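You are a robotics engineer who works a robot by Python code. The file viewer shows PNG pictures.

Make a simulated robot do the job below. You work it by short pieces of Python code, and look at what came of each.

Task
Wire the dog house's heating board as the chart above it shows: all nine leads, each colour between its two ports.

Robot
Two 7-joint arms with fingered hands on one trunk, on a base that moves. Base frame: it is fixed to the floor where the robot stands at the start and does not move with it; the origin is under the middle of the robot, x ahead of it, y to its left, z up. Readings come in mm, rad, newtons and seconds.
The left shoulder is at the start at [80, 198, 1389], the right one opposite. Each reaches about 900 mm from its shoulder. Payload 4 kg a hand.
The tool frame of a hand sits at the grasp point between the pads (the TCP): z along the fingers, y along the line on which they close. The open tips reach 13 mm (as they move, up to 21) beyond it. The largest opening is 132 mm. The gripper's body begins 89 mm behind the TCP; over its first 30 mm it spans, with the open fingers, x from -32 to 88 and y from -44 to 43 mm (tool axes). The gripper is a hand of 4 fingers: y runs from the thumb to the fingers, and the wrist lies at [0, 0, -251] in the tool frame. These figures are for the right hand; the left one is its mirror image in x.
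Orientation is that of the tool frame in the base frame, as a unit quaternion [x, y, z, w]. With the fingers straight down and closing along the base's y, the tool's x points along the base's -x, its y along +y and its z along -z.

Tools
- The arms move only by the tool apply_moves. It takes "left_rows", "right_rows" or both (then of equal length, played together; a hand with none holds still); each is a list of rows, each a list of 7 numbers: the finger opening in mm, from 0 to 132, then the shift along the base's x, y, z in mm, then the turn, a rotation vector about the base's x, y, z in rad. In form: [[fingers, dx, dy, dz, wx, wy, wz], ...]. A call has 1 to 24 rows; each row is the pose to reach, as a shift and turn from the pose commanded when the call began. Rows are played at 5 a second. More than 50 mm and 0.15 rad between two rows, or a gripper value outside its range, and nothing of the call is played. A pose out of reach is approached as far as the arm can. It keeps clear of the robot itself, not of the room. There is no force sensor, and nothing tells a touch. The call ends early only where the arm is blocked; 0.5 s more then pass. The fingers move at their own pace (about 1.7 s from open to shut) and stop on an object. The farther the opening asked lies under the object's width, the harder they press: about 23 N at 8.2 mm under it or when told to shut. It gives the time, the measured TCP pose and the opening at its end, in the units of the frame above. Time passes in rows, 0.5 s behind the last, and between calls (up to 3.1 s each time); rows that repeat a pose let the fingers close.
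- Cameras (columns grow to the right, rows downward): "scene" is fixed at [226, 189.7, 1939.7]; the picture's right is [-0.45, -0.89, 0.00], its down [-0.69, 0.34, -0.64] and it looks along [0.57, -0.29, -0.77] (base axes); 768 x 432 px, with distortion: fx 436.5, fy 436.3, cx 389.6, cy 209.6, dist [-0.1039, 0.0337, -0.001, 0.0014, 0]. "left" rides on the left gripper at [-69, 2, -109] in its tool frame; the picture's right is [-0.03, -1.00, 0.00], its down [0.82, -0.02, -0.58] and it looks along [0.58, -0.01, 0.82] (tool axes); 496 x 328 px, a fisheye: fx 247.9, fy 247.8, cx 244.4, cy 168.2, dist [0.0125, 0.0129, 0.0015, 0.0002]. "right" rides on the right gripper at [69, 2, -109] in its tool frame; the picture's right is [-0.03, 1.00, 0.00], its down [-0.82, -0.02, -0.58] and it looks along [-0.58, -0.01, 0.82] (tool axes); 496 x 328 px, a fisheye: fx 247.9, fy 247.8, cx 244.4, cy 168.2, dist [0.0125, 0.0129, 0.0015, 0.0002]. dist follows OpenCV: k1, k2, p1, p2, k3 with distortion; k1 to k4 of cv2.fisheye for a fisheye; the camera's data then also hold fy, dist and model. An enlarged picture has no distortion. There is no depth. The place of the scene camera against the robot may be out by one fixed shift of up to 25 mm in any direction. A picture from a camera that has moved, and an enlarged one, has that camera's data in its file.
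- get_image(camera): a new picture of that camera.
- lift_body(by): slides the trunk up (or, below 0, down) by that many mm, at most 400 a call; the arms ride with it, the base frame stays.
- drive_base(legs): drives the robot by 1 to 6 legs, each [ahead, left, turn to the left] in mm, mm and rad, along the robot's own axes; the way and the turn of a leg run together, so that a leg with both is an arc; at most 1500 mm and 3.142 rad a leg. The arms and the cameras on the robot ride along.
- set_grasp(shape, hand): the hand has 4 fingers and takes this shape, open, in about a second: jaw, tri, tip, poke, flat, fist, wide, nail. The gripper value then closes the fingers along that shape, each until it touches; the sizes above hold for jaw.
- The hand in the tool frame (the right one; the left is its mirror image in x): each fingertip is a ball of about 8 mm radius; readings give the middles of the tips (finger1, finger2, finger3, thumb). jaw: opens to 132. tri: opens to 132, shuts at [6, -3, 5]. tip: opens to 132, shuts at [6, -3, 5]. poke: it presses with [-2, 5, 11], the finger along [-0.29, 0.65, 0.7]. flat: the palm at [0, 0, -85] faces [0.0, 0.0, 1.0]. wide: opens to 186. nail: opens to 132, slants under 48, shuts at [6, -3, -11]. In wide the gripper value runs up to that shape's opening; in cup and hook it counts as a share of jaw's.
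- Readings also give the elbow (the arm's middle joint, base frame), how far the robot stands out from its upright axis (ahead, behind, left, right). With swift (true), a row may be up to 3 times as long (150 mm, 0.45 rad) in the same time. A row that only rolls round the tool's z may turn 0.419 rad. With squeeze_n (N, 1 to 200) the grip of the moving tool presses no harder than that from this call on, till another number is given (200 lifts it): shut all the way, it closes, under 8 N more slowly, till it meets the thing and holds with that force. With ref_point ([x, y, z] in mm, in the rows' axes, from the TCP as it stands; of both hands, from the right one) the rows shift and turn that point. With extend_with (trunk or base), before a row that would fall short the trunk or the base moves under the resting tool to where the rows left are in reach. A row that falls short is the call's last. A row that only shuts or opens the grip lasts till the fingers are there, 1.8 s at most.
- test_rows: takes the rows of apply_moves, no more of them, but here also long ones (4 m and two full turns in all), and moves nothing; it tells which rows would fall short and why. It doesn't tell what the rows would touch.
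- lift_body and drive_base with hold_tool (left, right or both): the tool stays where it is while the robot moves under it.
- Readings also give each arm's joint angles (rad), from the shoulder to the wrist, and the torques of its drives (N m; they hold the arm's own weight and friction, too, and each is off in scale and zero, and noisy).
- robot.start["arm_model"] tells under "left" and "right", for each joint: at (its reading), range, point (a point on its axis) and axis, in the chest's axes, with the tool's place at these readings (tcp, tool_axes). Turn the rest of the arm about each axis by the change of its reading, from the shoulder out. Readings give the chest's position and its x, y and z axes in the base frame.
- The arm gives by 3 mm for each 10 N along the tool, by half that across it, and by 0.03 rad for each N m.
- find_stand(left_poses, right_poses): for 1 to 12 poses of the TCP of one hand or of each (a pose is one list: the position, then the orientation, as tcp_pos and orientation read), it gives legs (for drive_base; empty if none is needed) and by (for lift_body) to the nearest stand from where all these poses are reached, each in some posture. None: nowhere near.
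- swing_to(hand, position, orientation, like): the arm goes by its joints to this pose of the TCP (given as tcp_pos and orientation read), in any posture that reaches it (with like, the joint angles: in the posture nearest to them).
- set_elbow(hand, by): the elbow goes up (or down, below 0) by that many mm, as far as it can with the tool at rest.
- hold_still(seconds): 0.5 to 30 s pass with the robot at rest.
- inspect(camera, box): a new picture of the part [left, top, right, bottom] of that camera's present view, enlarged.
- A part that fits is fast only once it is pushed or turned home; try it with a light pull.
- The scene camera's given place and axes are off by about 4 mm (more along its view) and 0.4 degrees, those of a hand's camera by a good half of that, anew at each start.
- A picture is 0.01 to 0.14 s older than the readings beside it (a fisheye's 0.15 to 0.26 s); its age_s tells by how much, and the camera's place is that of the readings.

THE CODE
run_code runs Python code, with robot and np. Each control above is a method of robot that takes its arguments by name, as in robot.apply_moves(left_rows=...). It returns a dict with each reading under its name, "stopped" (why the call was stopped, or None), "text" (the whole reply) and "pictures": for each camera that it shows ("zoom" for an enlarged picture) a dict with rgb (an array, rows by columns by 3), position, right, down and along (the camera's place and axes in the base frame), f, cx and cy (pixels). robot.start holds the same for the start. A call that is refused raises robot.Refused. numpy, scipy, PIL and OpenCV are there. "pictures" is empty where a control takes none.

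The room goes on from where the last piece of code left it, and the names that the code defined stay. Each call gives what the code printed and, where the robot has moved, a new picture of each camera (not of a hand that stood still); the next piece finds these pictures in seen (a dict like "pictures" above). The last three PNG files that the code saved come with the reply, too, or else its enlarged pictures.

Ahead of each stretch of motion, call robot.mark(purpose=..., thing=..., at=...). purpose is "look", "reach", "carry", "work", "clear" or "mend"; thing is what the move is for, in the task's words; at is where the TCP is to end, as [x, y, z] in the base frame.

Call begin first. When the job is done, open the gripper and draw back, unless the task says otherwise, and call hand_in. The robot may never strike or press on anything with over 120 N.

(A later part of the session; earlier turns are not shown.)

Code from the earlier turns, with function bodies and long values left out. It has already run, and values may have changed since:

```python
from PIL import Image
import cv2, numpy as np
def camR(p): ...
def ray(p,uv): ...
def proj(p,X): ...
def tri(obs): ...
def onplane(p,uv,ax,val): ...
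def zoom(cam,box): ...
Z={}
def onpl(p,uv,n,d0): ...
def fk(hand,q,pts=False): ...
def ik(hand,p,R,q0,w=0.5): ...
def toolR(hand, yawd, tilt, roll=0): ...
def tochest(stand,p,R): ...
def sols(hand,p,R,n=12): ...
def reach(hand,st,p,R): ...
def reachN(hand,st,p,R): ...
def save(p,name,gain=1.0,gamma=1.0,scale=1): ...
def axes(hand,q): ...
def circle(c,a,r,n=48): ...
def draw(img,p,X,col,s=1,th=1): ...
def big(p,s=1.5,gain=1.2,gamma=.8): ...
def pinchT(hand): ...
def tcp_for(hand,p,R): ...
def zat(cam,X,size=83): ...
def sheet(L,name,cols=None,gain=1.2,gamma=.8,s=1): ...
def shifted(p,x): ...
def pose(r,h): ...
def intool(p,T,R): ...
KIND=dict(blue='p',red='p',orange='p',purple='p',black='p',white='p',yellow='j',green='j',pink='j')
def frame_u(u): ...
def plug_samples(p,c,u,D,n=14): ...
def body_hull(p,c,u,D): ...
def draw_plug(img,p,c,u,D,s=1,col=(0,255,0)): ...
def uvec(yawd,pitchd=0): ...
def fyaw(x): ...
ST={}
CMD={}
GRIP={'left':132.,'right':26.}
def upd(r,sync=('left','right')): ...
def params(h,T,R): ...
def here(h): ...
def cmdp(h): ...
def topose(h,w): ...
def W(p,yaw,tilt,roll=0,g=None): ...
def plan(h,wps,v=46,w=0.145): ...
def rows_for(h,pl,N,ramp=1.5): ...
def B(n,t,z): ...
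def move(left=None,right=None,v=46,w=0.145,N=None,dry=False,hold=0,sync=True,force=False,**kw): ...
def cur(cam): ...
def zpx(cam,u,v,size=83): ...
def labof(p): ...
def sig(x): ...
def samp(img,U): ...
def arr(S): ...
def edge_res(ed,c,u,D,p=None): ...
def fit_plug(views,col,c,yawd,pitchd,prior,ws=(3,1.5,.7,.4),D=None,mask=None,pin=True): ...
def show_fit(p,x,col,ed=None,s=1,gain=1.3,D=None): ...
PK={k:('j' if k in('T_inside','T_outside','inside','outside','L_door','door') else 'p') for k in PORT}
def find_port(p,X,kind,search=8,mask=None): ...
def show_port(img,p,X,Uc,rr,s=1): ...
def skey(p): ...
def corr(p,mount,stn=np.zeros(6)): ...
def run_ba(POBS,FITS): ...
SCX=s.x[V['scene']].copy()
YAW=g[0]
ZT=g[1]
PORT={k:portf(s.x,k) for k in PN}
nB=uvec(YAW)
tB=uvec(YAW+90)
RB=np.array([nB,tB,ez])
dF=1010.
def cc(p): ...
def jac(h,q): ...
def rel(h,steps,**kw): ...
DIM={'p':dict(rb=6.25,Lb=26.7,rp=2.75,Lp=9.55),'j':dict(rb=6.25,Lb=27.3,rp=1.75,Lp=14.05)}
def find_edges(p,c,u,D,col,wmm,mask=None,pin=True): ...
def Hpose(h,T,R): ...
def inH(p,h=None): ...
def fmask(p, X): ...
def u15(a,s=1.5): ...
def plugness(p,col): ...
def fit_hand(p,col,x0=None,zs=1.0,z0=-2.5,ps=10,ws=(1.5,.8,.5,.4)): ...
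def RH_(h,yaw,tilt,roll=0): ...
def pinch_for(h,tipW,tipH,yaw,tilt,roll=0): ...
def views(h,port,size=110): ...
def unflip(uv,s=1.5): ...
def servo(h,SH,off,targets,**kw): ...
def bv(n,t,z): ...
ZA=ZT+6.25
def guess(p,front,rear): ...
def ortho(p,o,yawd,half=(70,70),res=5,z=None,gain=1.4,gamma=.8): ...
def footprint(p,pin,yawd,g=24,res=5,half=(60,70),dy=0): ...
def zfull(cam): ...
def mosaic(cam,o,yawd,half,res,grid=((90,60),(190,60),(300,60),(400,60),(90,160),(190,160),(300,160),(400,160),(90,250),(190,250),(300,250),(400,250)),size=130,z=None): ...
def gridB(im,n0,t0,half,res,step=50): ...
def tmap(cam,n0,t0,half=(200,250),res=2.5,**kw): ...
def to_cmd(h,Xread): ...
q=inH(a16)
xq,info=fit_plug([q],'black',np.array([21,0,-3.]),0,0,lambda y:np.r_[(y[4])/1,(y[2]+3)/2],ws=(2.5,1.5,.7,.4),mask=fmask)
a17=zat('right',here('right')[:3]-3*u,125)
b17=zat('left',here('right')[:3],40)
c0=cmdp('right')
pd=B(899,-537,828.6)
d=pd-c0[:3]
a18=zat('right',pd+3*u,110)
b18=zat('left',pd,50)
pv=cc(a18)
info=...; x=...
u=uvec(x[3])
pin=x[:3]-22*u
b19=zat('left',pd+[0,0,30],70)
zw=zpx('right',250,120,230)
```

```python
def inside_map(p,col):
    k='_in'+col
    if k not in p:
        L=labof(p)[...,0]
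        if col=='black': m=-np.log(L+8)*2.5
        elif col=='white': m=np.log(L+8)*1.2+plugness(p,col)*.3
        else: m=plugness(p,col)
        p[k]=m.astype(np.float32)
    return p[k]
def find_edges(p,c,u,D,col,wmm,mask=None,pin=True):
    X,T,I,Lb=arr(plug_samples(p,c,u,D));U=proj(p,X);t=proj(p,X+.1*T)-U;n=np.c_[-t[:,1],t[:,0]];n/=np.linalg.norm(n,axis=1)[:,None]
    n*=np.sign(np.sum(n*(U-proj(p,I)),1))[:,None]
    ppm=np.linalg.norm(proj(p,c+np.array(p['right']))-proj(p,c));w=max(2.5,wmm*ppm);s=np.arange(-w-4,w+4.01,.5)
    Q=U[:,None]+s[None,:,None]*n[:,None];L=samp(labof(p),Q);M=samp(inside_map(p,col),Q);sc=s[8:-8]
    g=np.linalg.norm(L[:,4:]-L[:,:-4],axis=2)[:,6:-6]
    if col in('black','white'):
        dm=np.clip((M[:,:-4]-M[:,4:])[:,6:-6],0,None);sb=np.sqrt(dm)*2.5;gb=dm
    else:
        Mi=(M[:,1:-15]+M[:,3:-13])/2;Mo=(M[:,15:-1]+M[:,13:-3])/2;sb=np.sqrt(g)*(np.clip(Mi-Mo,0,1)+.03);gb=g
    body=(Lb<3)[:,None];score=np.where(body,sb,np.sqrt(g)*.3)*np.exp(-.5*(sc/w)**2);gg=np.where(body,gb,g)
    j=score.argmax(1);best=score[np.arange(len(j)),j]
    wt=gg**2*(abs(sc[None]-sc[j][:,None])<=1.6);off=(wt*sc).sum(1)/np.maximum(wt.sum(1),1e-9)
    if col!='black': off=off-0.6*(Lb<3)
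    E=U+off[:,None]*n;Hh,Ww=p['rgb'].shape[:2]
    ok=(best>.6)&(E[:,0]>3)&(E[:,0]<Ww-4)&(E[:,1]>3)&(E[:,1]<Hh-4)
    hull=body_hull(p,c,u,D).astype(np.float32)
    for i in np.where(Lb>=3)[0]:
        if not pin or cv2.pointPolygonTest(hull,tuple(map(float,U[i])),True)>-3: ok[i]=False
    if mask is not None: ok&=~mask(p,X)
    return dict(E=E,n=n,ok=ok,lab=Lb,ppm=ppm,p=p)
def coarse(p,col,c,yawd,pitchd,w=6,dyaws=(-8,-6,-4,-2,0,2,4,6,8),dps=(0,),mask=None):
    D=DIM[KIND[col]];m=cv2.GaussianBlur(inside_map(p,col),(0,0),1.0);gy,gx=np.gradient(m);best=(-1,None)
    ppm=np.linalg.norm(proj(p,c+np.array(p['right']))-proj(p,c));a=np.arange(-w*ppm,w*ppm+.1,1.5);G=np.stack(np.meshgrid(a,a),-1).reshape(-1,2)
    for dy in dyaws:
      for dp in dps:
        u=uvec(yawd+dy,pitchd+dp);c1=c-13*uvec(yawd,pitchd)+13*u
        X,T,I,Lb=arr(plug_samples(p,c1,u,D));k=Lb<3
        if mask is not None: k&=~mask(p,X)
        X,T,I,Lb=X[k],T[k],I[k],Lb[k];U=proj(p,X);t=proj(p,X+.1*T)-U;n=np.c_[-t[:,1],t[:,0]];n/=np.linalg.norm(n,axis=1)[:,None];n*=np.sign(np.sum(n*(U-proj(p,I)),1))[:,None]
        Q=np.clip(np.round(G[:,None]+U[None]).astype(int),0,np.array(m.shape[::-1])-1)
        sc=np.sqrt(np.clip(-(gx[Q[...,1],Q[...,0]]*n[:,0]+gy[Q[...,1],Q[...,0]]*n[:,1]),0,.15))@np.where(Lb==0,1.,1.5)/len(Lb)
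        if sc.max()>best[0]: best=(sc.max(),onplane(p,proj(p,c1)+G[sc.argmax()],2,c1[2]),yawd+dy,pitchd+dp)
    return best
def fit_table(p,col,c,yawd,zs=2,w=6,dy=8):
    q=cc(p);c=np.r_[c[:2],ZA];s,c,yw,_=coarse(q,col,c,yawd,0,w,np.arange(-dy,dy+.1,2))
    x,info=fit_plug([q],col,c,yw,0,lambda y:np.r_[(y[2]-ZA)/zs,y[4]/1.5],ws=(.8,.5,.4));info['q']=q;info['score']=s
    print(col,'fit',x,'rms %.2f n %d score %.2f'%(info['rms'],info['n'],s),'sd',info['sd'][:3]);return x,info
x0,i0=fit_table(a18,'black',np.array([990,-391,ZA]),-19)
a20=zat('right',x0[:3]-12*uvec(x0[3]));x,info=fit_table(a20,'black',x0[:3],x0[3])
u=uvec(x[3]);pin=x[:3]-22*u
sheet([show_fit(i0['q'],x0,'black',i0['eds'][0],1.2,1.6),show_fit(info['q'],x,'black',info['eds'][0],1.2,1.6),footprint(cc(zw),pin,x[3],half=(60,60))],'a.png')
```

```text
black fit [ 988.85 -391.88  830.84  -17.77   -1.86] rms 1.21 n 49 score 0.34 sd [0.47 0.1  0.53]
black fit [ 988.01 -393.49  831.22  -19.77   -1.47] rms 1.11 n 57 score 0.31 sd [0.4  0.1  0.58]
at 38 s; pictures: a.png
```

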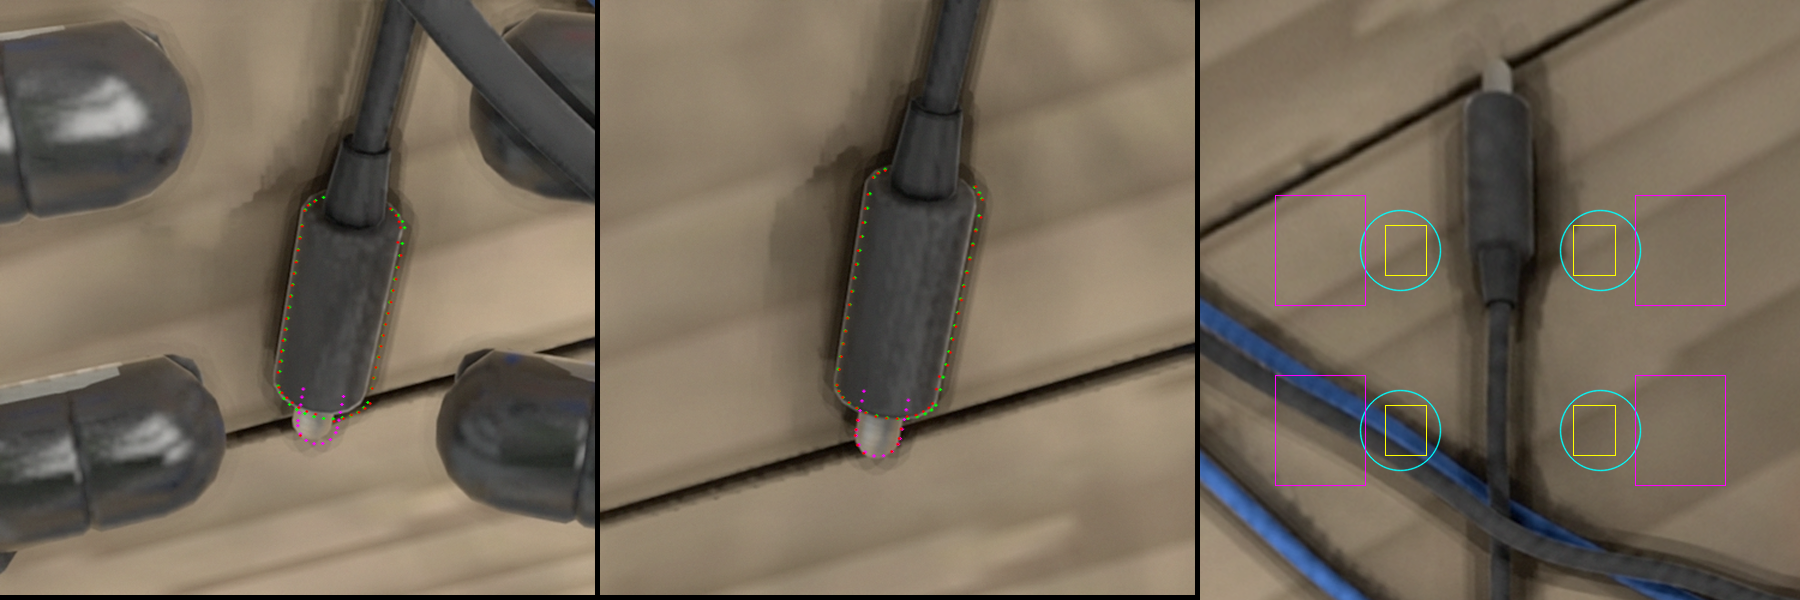

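```python
def inside_map(p,col):
    k='_in2'+col
    if k not in p:
        L=labof(p)[...,0]
        if col=='black': m=plugness(p,col)*.8-np.log(L+8)*.8
        elif col=='white': m=np.log(L+8)*1.2+plugness(p,col)*.3
        else: m=plugness(p,col)
        p[k]=m.astype(np.float32)
    return p[k]
x,info=fit_table(a20,'black',x0[:3],x0[3],zs=1);x0,i0=fit_table(a18,'black',x[:3],x[3],zs=1)
u=uvec(x[3]);pin=x[:3]-22.5*u
pc=to_cmd('right',pin);pc[2]=828.0;yw=x[3]+4;print(pc,yw)
assert info['rms']<1.0
robot.mark(purpose='mend',thing='second black lead plug, grip anew',at=list(map(float,pc-[0,0,11]-18*u)))
r=move(right=[W(pc+[0,0,45],yw,0,0,g=30),W(pc+[0,0,18],yw,0,0,g=20),W(pc,yw,0,0)],v=16,sync=False)
cur('right');a21=zat('right',pin-6*u,135);b21=zat('left',pin,30)
q=inH(a21);xq,iq=fit_plug([q],'black',np.array([22,-1,-3.]),-4,0,lambda y:np.r_[(y[4])/1,(y[2]+3)/2],ws=(2.5,1.5,.7,.4),mask=fmask);print(xq,iq['rms'],ST['right_fingertips'],ST['right_joint torques'])
sheet([show_fit(info['q'],x,'black',info['eds'][0],1.2,1.6),show_fit(q,xq,'black',iq['eds'][0],1.2,1.6),big(b21,1.2,1.6)[::-1,::-1]],'a.png')
```

```text
black fit [ 991.41 -394.33  826.03  -21.33   -0.1 ] rms 1.16 n 57 score 0.29 sd [0.39 0.1  0.59]
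black fit [ 992.62 -393.14  825.31  -19.15    1.8 ] rms 0.69 n 56 score 0.33 sd [0.4  0.1  0.45]
[ 971.04 -386.61  828.  ] -17.329102212342956
Traceback (most recent call last):
  File "code53", line 14, in <module>
    assert info['rms']<1.0
           ^^^^^^^^^^^^^^^
AssertionError
at 38 s; pictures: none, as the robot has not moved
```

```python
x=x0;u=uvec(x[3]);pin=x[:3]-22.5*u
pc=to_cmd('right',pin);pc[2]=828.0;yw=x[3]+3;print(pc,yw)
robot.mark(purpose='mend',thing='second black lead plug, grip anew',at=list(map(float,pc-[0,0,11]-18*u)))
r=move(right=[W(pc+[0,0,45],yw,0,0,g=30),W(pc+[0,0,18],yw,0,0,g=20),W(pc,yw,0,0)],v=16,sync=False)
cur('right');a21=zat('right',pin-6*u,135);b21=zat('left',pin,30)
q=inH(a21);s_,c,yy,_=coarse(q,'black',np.array([22,-1,-3.]),-3,0,4,(-4,-2,0,2,4),mask=fmask)
xq,iq=fit_plug([q],'black',c,yy,0,lambda y:np.r_[(y[4])/1,(y[2]+3)/2],ws=(.8,.5,.4),mask=fmask);print(xq,iq['rms'],ST['right_fingertips'],ST['right_joint torques'])
sheet([show_fit(q,xq,'black',iq['eds'][0],1.4,1.6),big(b21,1.4,1.6)[::-1,::-1]],'a.png')
```

```text
[ 971.95 -386.22  828.  ] -16.147157356059363
right n 8 at [ 972.39 -386.29  829.6   -16.1     0.      0.  ] err [ 0.44 -0.07  1.6   0.05  0.    0.  ] grip 23.2
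[24.8  -1.65 -5.9  -2.88  0.63] 0.6239948146314369 [[18.2, 19.2, -10.7], [-17.7, 18.0, -11.3], [-18.4, -17.7, -11.3], [18.0, -20.7, -11.2]] [2.09, 10.6, 11.64, 7.09, -0.22, -0.4, 0.04]
at 40 s; pictures: scene, right, a.png
```

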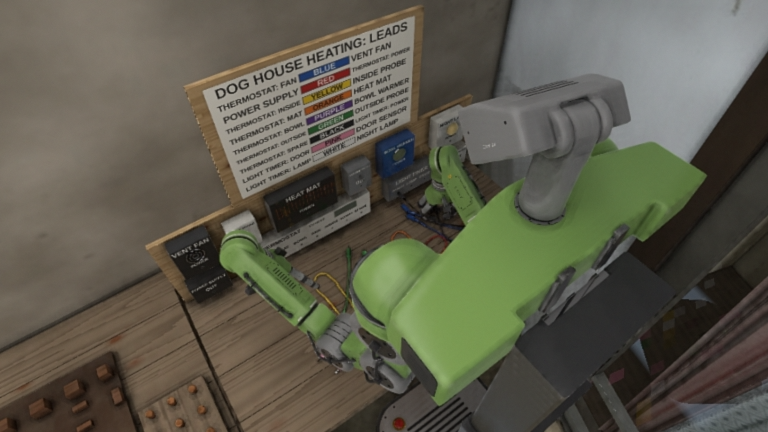

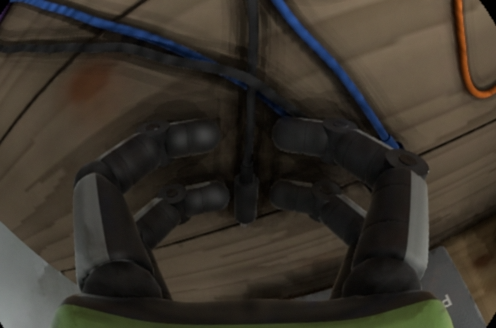

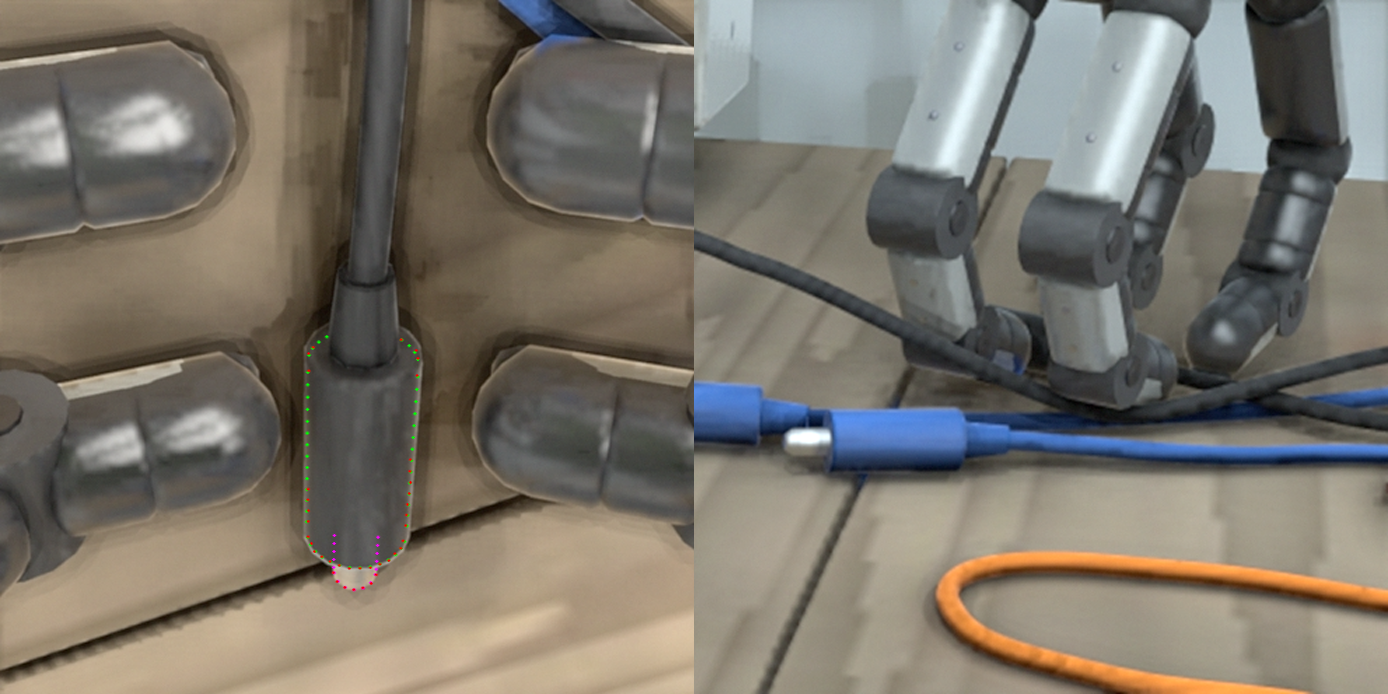

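```python
d=np.array([0,0,.5])
r=rel('right',[(0,d),(0,d),(0,d+[0,0,5]),(0,d+[0,0,16]),(0,d+[0,0,32]),(0,d+[0,0,46])],squeeze_n=12)
zo=zpx('scene',358,178,40);zi=zpx('scene',243,234,40);zn=zpx('scene',450,130,45)
cur('right');a22=zat('right',here('right')[:3]+3*u,125);b22=zat('left',here('right')[:3],50)
sheet([big(a22,1.4,1.6),big(b22,1.4,1.6)[::-1,::-1]],'a.png')
sheet([big(zo,1,1.4),big(zi,1,1.2)],'b.png')
ZS={k:shifted(Z[k],SCX) for k in('th','lf','rt')}
for nm,z,base,tip in(('outside','rt',(105,313),(119,323)),('inside','lf',(511,96),(522,113))):
    b_=onpl(ZS[z],base,nB,dF);print(nm,RB@b_,RB@onplane(ZS[z],tip,2,b_[2]))
for nm,z,pts in(('outside','rt',[(50,292),(148,250),(151,368),(58,398)]),('bowl','rt',[(200,200),(338,135),(331,262),(203,321)]),('lamp','rt',[(441,85),(564,22),(545,150),(430,206)]),('inside','lf',[(427,88),(560,22),(597,122),(473,184)]),('vent','lf',[(140,190),(340,95),(401,225),(225,315)]),('heatmat','th',[(203,188),(549,12)]),('T','th',[(50,310),(88,412),(733,67)]),('door','rt',[(490,215),(565,172),(555,242),(485,280)]),('supply','lf',[(235,365),(420,275),(452,335),(280,425)]),('L','rt',[(218,360),(421,248),(415,318),(226,420)])):
    print(nm,[np.round((RB@onpl(ZS[z],p_,nB,dF))[1:]).tolist() for p_ in pts])
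for n in(10,20): print('bulb',RB@onpl(ZS['rt'],(501,103),nB,dF-n))
```

```text
right at [ 970.99 -386.31  874.09  -16.1    -0.02    0.11] err [-0.96 -0.09 -0.41  0.05 -0.02  0.11] grip 0.2 tq [1.09, 13.53, 14.01, 7.72, 0.02, -0.02, 0.0]
outside [1010.   -315.64 1022.58] [ 996.68 -318.16 1022.58]
inside [1010.     51.12 1020.63] [ 995.48   50.97 1020.63]
outside [[-275.0, 1066.0], [-352.0, 1061.0], [-351.0, 946.0], [-274.0, 963.0]]
bowl [[-395.0, 1083.0], [-512.0, 1082.0], [-513.0, 960.0], [-397.0, 966.0]]
lamp [[-605.0, 1083.0], [-722.0, 1087.0], [-725.0, 962.0], [-608.0, 965.0]]
inside [[89.0, 1058.0], [12.0, 1059.0], [12.0, 965.0], [89.0, 966.0]]
vent [[232.0, 1083.0], [129.0, 1083.0], [133.0, 962.0], [233.0, 963.0]]
heatmat [[-36.0, 966.0], [-232.0, 966.0]]
T [[51.0, 936.0], [54.0, 846.0], [-342.0, 844.0]]
door [[-675.0, 921.0], [-754.0, 925.0], [-758.0, 846.0], [-680.0, 845.0]]
supply [[243.0, 918.0], [136.0, 913.0], [137.0, 844.0], [242.0, 846.0]]
L [[-410.0, 917.0], [-604.0, 924.0], [-606.0, 845.0], [-418.0, 845.0]]
bulb [1000.   -657.67 1047.95]
bulb [ 990.   -647.13 1059.63]
at 43 s; pictures: scene, right, a.png, b.png
```

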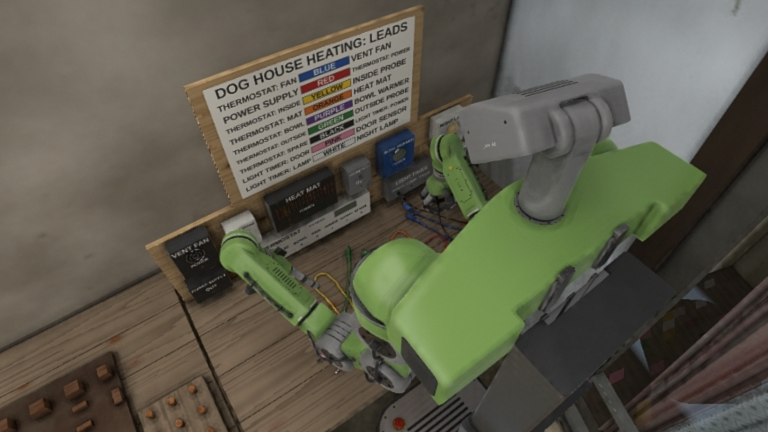

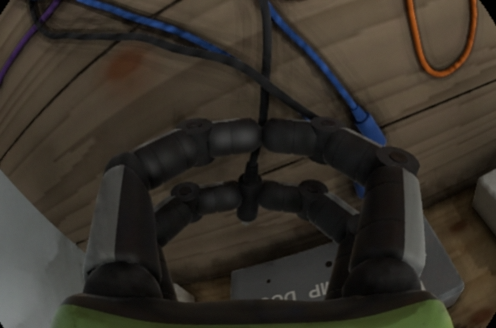

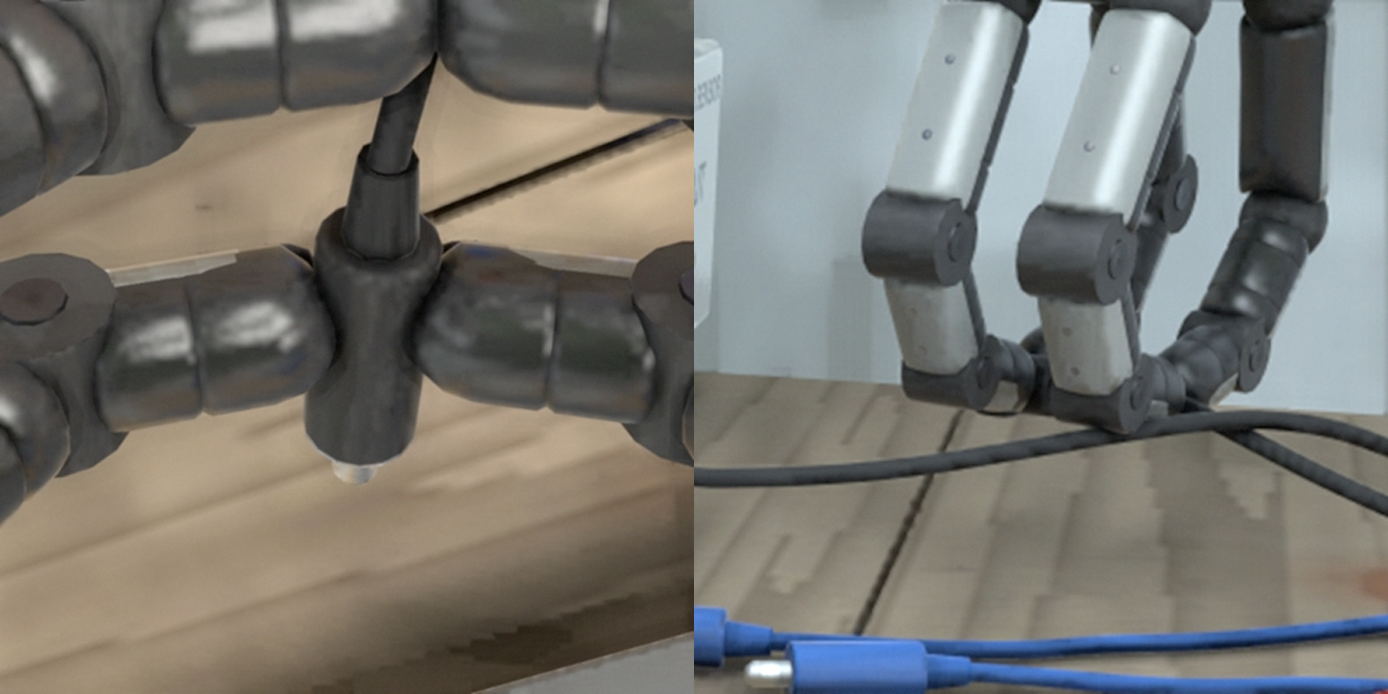

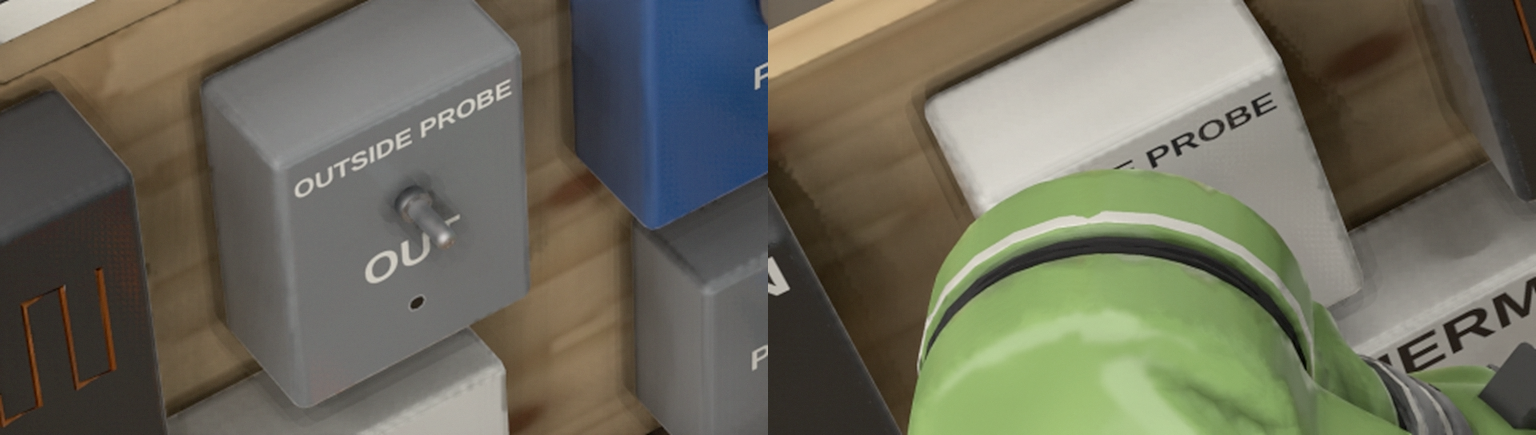

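```python
def fmask(p,X):
    o=p['position'];d=(X-o)/np.linalg.norm(X-o,axis=1)[:,None];m=np.zeros(len(X),bool)
    for y in(-12,12): m|=np.linalg.norm(np.cross(d,np.array([1.,y,1.])-o),axis=1)<9.5
    return m
def fit_hand(p,col,x0=None,zs=1.0,z0=-1.,wc=5):
    q=inH(p);x0=np.array([20,0,z0,0,0.]) if x0 is None else x0
    s_,c,yy,pp=coarse(q,col,x0[:3],x0[3],x0[4],wc,(-6,-3,0,3,6),(-8,-4,0,4,8),mask=fmask)
    def prior(y):
        u_=uvec(*y[3:]);b=y[:3]-u_*y[0]/u_[0];return np.r_[(b[2]-z0)/zs,y[4]/15,y[3]/10]
    x,info=fit_plug([q],col,c,yy,pp,prior,ws=(1.,.6,.4),mask=fmask);info['q']=q
    u_=uvec(*x[3:]);D=DIM[KIND[col]];info['b']=x[:3]-u_*x[0]/u_[0];info['S']=x[:3]+u_*(D['Lp']-D['rp'])
    print(col,'in hand',x,'sd',info['sd'],'rms %.2f n %d'%(info['rms'],info['n']),'b',info['b'],'S',info['S'])
    return x,info
xh,ih=fit_hand(a22,'black')
sheet([show_fit(ih['q'],xh,'black',ih['eds'][0],1.4,1.8)],'b.png')
assert abs(xh[3])<10 and abs(xh[4])<12 and 14<xh[0]<26
yw=YAW-xh[3];pre=pinch_for('right',PORT['T_spare']-13*nB,ih['S'],yw,6)
robot.mark(purpose='carry',thing='black lead plug to THERMOSTAT: SPARE',at=list(map(float,tcp_for('right',pre,toolR('right',yw,6)))))
c0=cmdp('right')
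r=move(right=[W(B(905,-470,892),-4,3),W(B(930,-360,885),10,5),W(pre-14*nB+[0,0,3],yw,6),W(pre,yw,6)],v=36,sync=False)
a23,b23=views('right','T_spare')
xh,ih=fit_hand(a23,'black',xh)
sheet([show_fit(ih['q'],xh,'black',ih['eds'][0],1.5,1.6),big(b23,1.5,1.2)[::-1,::-1]],'a.png')
```

```text
black in hand [19.33 -1.74 -2.58 -5.29 -2.92] sd [0.58 0.06 0.48 0.26 0.9 ] rms 0.43 n 32 b [ 0.    0.05 -1.59] S [26.09 -2.37 -2.92]
right n 9 at [1005.6  -155.04  865.73   14.38    5.67    0.09] err [-1.43 -1.47  1.18  0.1  -0.33  0.09] grip 0.2
black in hand [18.25 -2.3  -3.52 -4.89 -3.94] sd [0.53 0.05 0.45 0.22 0.79] rms 0.46 n 34 b [ 0.   -0.73 -2.25] S [25.01 -2.88 -3.98]
at 46 s; pictures: scene, right, b.png, a.png
```

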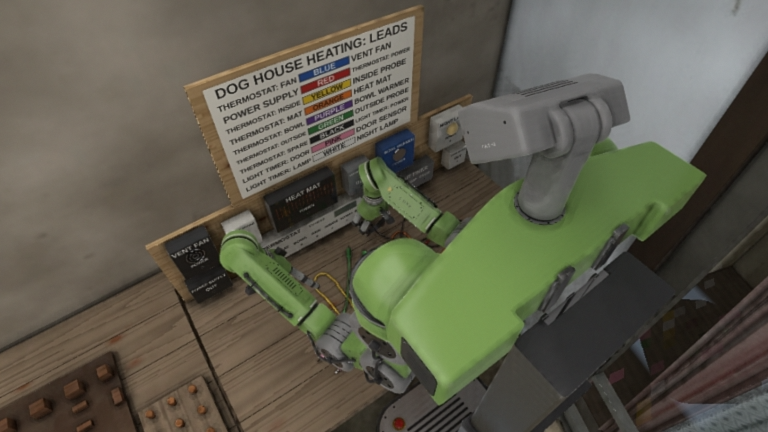

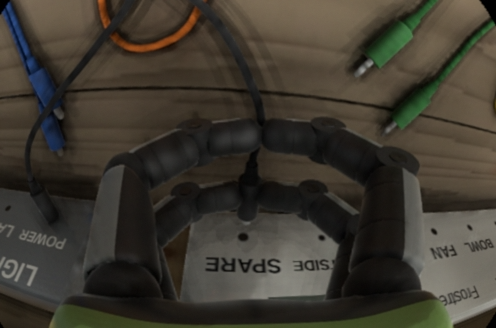

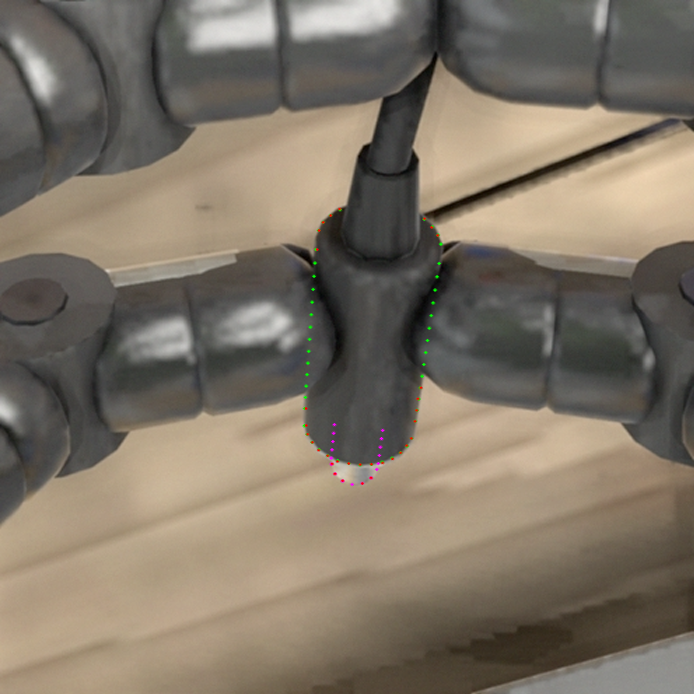

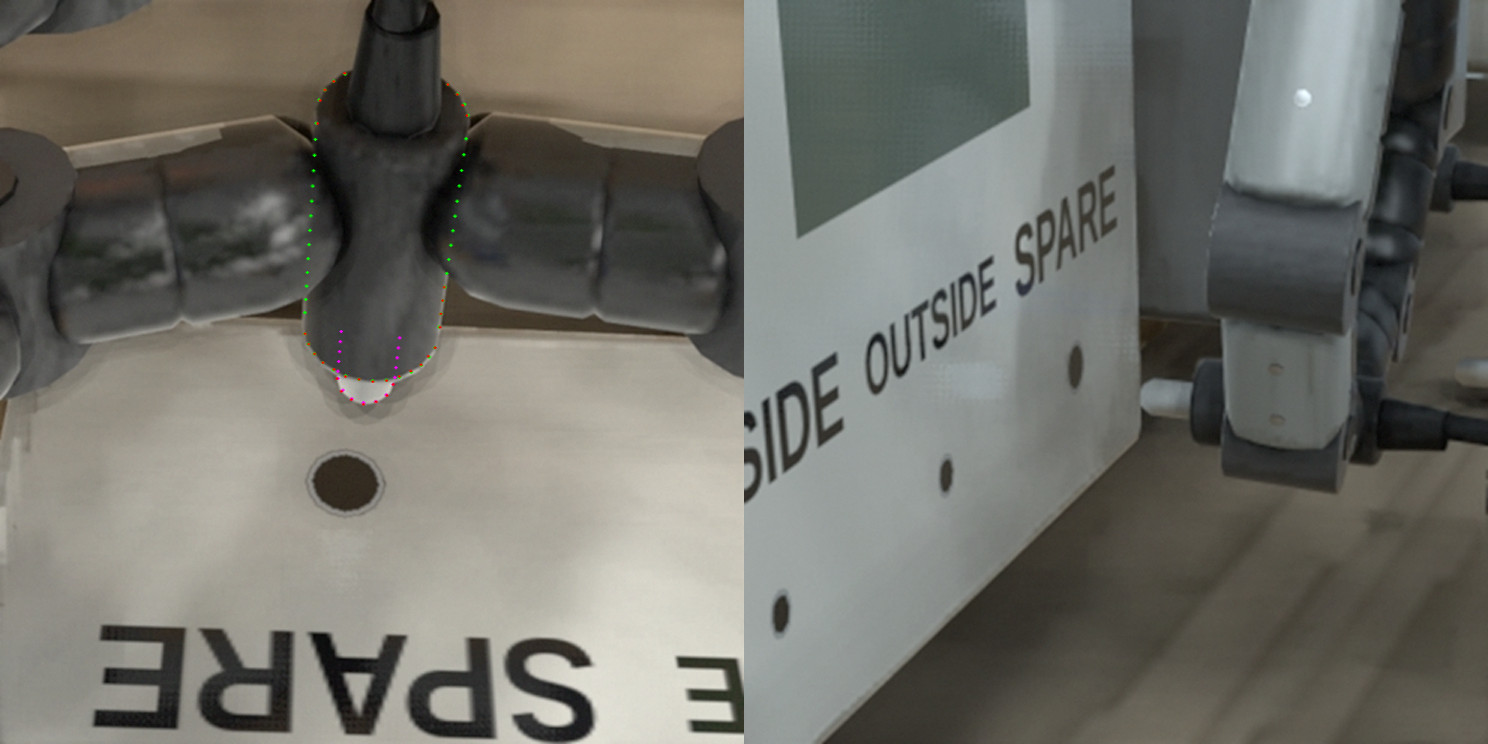

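```python
def rel_obs(p,port,Us,search=6):
    """camera shifted so that the port falls on its image; returns (camera, pixel of the pin's round end)"""
    q=cc(p);Up,rr,e=find_port(q,PORT[port],PK[port],search);d=ray(q,Up);v=PORT[port]-q['position']
    q2=dict(q);q2['position']=q['position']+(v-d*(v@d));return q2,np.array(Us,float),Up,rr,e
def offset2(a,ih,b,Ub,port):
    qa,Ua,Upa,rr,e=rel_obs(a,port,proj(ih['q'],ih['S']));h=a['cam']
    Hp,HR=Hpose(h,*pose(a['st'],h));mono=RB@(Hp+HR@ih['S']+(qa['position']-cc(a)['position'])-PORT[port])
    print('own port r %.2f e %.3f'%(rr,e),'cam shift',RB@(qa['position']-cc(a)['position']),'mono',mono)
    if b is None: return mono
    qb,Ub,Upb,rr,e=rel_obs(b,port,Ub);X,err=tri([(qa,Ua),(qb,Ub)]);off=RB@(X-PORT[port])
    print('side port r %.2f e %.3f'%(rr,e),'cam shift',RB@(qb['position']-cc(b)['position']),'two views',off,err);return off
off=offset2(a23,ih,b23,unflip((1158.5-744,398)),'T_spare')
pb=cc(b23);Up,_,_=find_port(pb,PORT['T_spare'],'p',6);tb=PORT['T_spare']@tB+off[1];Xp=onpl(pb,Up,tB,tb-off[1])
A_=RB@(onpl(pb,unflip((1158.5-744,398)),tB,tb)-Xp);B_=RB@(onpl(pb,unflip((1445-744,428)),tB,tb)-Xp);print(A_,B_,np.degrees(np.arctan2(A_[2]-B_[2],A_[0]-B_[0])),'own',xh[4]+here('right')[4])
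```

```text
own port r 3.28 e 0.024 cam shift [-0.94  2.69 -1.17] mono [-16.51   0.91  -1.31]
side port r 3.24 e 0.109 cam shift [ 1.76  0.65 -0.12] two views [-13.61   1.15  -3.42] [0.07, 0.07]
[-13.54   1.15  -3.36] [-57.97   1.15  -4.07] 0.9202339915876689 own 1.7289539954862314
at 46 s; pictures: none, as the robot has not moved
```

```python
CAL=[]
def enter(h,port,xh,ih,off,tilt,depth=1.5,dz=0.,**kw):
    dy=float(np.clip(YAW-(cmdp(h)[3]+xh[3]+360*np.round((YAW-cmdp(h)[3])/360)),-6,6));rp=DIM[PK[port]]['rp']
    robot.mark(purpose='work',thing='plug into '+NAME[port],at=list(map(float,tcp_for(h,PORT[port]-xh[0]*nB,toolR(h,YAW,11)))))
    return servo(h,ih['S'],off,[((-rp-4.5,0,dz),dy,tilt),((-rp-1.2,0,dz),dy,tilt),((-.8,0,dz),dy,tilt),((depth,0,dz),dy,tilt)],**kw)
NAME={'T_power':'THERMOSTAT: POWER','T_mat':'THERMOSTAT: MAT','T_bowl':'THERMOSTAT: BOWL','T_fan':'THERMOSTAT: FAN','T_inside':'THERMOSTAT: INSIDE','T_outside':'THERMOSTAT: OUTSIDE','T_spare':'THERMOSTAT: SPARE','heatmat':'HEAT MAT','inside':'INSIDE PROBE','vent':'VENT FAN','supply':'POWER SUPPLY','outside':'OUTSIDE PROBE','bowl':'BOWL WARMER','L_power':'LIGHT TIMER: POWER','L_lamp':'LIGHT TIMER: LAMP','L_door':'LIGHT TIMER: DOOR','lamp':'NIGHT LAMP','door':'DOOR SENSOR'}
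r=enter('right','T_spare',xh,ih,off,7)
a24,b24=views('right','T_spare')
sheet([big(a24,1.4,1.6),big(b24,1.4,1.2)[::-1,::-1]],'a.png')
```

```text
right at [1019.83 -152.29  867.28   13.8     6.56   -0.22] err [-2.26 -0.11 -0.24 -0.09 -0.44 -0.22] grip 0.1 tq [1.36, 18.99, 15.87, 8.97, -0.03, -0.73, 0.07]
at 47 s; pictures: scene, right, a.png
```

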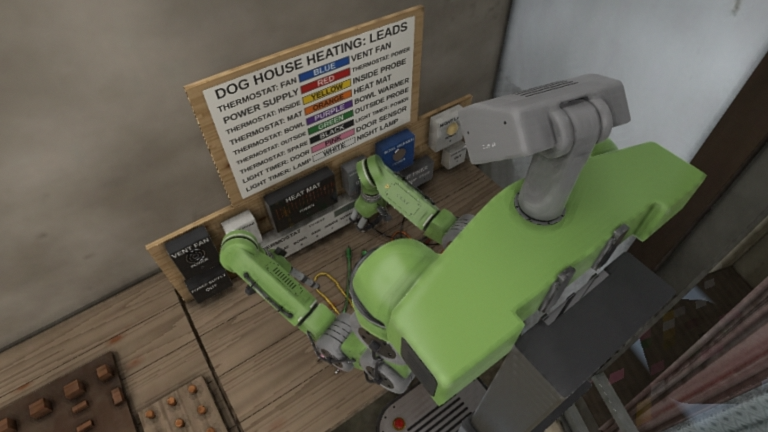

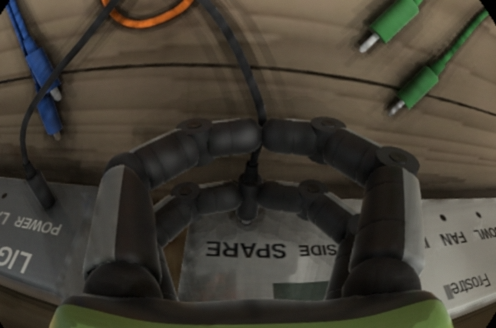

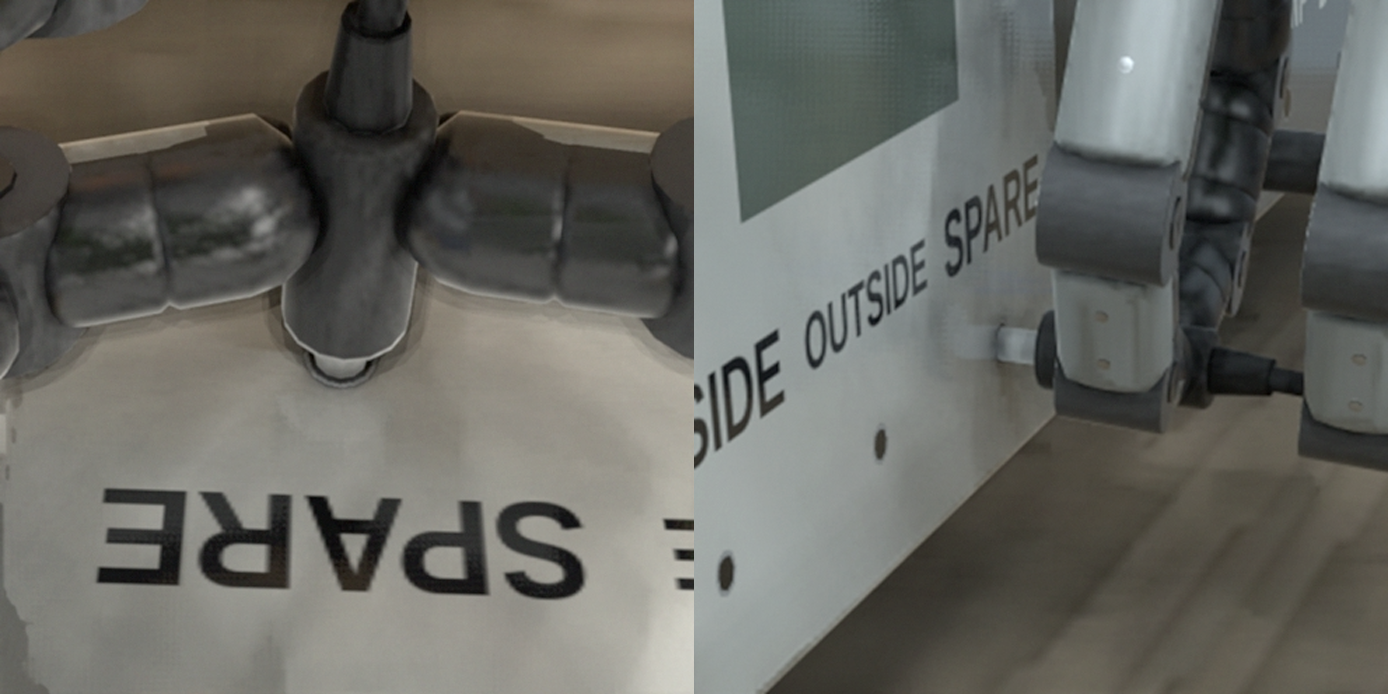

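```python
def push(h,port,xh,ih,tilt1=11.5,depth0=1.5,over=7.5,pull=2.0,lag=1.6):
    D=DIM[PK[port]];c0=cmdp(h);p0=c0[4]+xh[4];L=np.linalg.norm(ih['S']-ih['b']);bz=L*np.sin(np.radians(p0));dt=tilt1-c0[4]
    tot=D['Lp']-D['rp']+over-depth0;n=int(np.ceil(tot/2.8));steps=[];need=np.clip((p0+dt)/10,-1,1)
    for i in range(1,n+1):
        f=i/n;fz=min(1,f*tot/4.5);ft=min(1,f*tot/(tot-over+3))
        steps.append((GRIP[h],bv(tot*f-(1.2 if i==1 else 0)*min(1,abs(p0)/6),0,bz*fz+lag*need*np.interp(f,[0,.3,.65,1],[0,1,1,.3])),[0,dt*ft,0]))
    last=steps[-1];steps.append(last)
    if pull is not None: steps+= [(GRIP[h],bv(tot-over/2,0,bz+.2),last[2]),(GRIP[h],bv(tot-over-pull,0,bz),last[2])]
    return rel(h,steps)
def seated(h,port,col,xh):
    a,b=views(h,port);return a,b
r=push('right','T_spare',xh,ih)
a25,b25=views('right','T_spare')
sheet([big(a25,1.4,1.6),big(b25,1.4,1.2)[::-1,::-1]],'a.png')
pb=cc(b25);Uc,_,_=find_port(pb,PORT['T_outside'],'j',6);sh=Uc-proj(pb,PORT['T_outside'])
img=big(pb,1.4,1.2);pb2=dict(pb);pb2['cx']+=sh[0];pb2['cy']+=sh[1];draw_plug(img,pb2,PORT['T_spare'],nB,DIM['p'],1.4)
sheet([big(a25,1.4,1.6),img[::-1,::-1]],'a.png')
```

```text
right at [1026.03 -151.44  868.01   13.83   11.3    -0.22] err [ 0.68  0.22 -0.85 -0.06 -0.2  -0.22] grip 0.1 tq [1.07, 14.73, 13.95, 7.67, -0.18, 0.07, -0.01]
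at 49 s; pictures: scene, right, a.png
```

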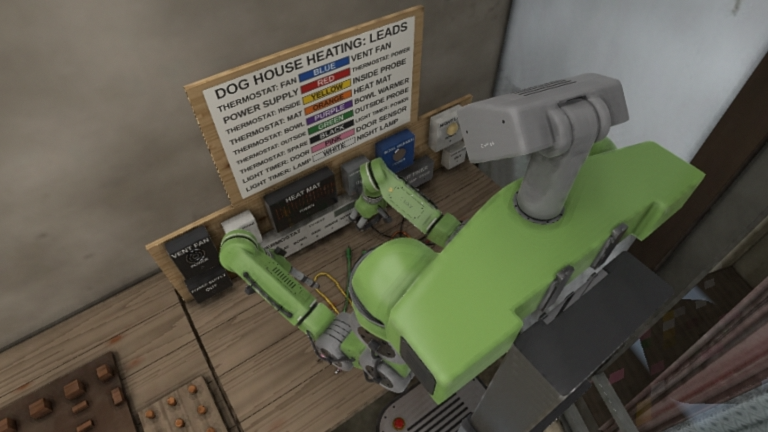

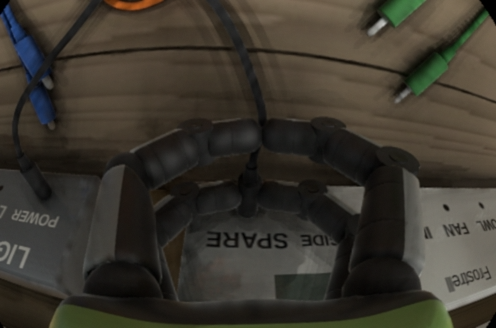

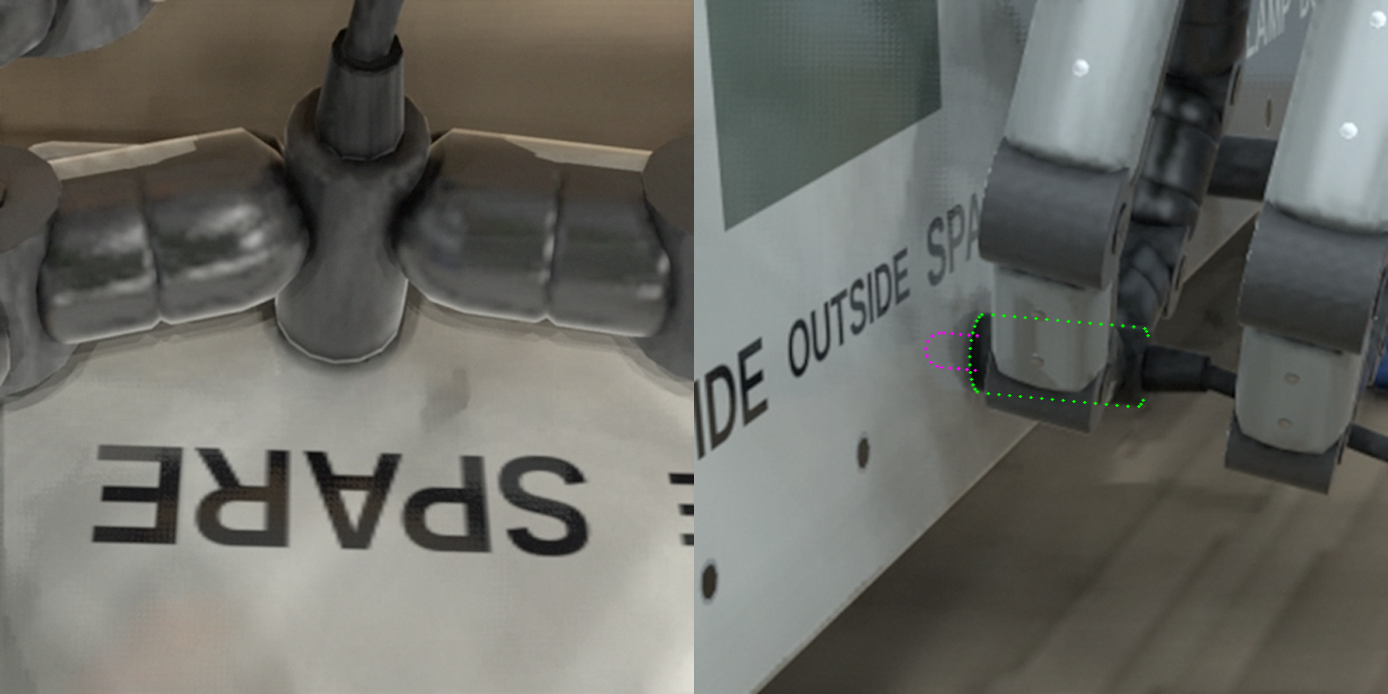

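```python
def other(h): return 'left' if h=='right' else 'right'
def tcpl(h,w): return list(map(float,topose(h,w[0] if isinstance(w,tuple) else w)[0]))
def release(h,what,g=22):
    robot.mark(purpose='clear',thing=what,at=list(map(float,CMD[h][0]+bv(-8,0,22))))
    return rel(h,[(g,bv(2,0,0))])
def off_plug(h):
    c0=cmdp(h);return [W(c0[:3]+bv(-7,0,20),c0[3],c0[4]),]
def hover_w(c,yawd,z=42,tilt=0,g=22): 
    u=uvec(yawd);return W(np.r_[(c-30*u)[:2],ZT+8.3+z],yawd,tilt,g=g)
def look_plug(h,col,c,yawd,g=22,d=22,dy=8,w=7):
    cur(h);a=zat(h,np.r_[c[:2],ZA]-12*uvec(yawd),100);zw=zpx(h,250,140,230)
    x,info=fit_table(a,col,c,yawd,w=w,dy=dy);pin=x[:3]-d*uvec(x[3])
    sheet([show_fit(info['q'],x,col,info['eds'][0],1.2,1.4),footprint(cc(zw),pin,x[3],g=g,half=(60,70))],'a.png');return x,info
cur('left');zg=zat('left',np.array([930,-85,ZA]));xg2,_=fit_table(zg,'green',np.array([927,-101.6,ZA]),-25.4);xg1,_=fit_table(zg,'green',np.array([957,-63,ZA]),-25,w=9)
r=release('right','black lead plug in THERMOSTAT: SPARE')
hw=hover_w(xg2[:3],xg2[3]);robot.mark(purpose='reach',thing='green lead plug',at=tcpl('right',hw))
r=move(right=off_plug('right')+[W(B(935,-285,895),-4,6),hw],v=36,sync=False)
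x,info=look_plug('right','green',xg2[:3],xg2[3])
Image.fromarray(tmap('right',860,-400,(160,220),2.2,grid=((60,60),(150,50),(60,150),(150,140),(60,240),(250,50)))).save('b.png')
```

```text
green fit [ 927.69 -103.1   822.89  -26.24   -0.37] rms 0.69 n 53 score 0.43 sd [0.58 1.89 0.9 ]
green fit [958.68 -62.97 823.6  -23.71  -0.77] rms 0.69 n 54 score 0.45 sd [0.72 1.63 0.89]
right at [1026.17 -151.67  868.28   13.72   11.19   -0.19] err [-1.16 -0.33 -0.58 -0.17 -0.31 -0.19] grip 14.7 tq [0.82, 15.89, 14.25, 8.3, 0.03, -0.27, 0.07]
right n 8 at [898.66 -91.12 870.62 -26.24   0.05  -0.22] err [-2.12 -1.28  0.42  0.    0.05 -0.22] grip 22.4
green fit [ 925.47 -103.24  828.73  -25.66   -1.85] rms 0.31 n 62 score 0.46 sd [0.33 0.17 0.4 ]
at 52 s; pictures: scene, right, a.png, b.png
```

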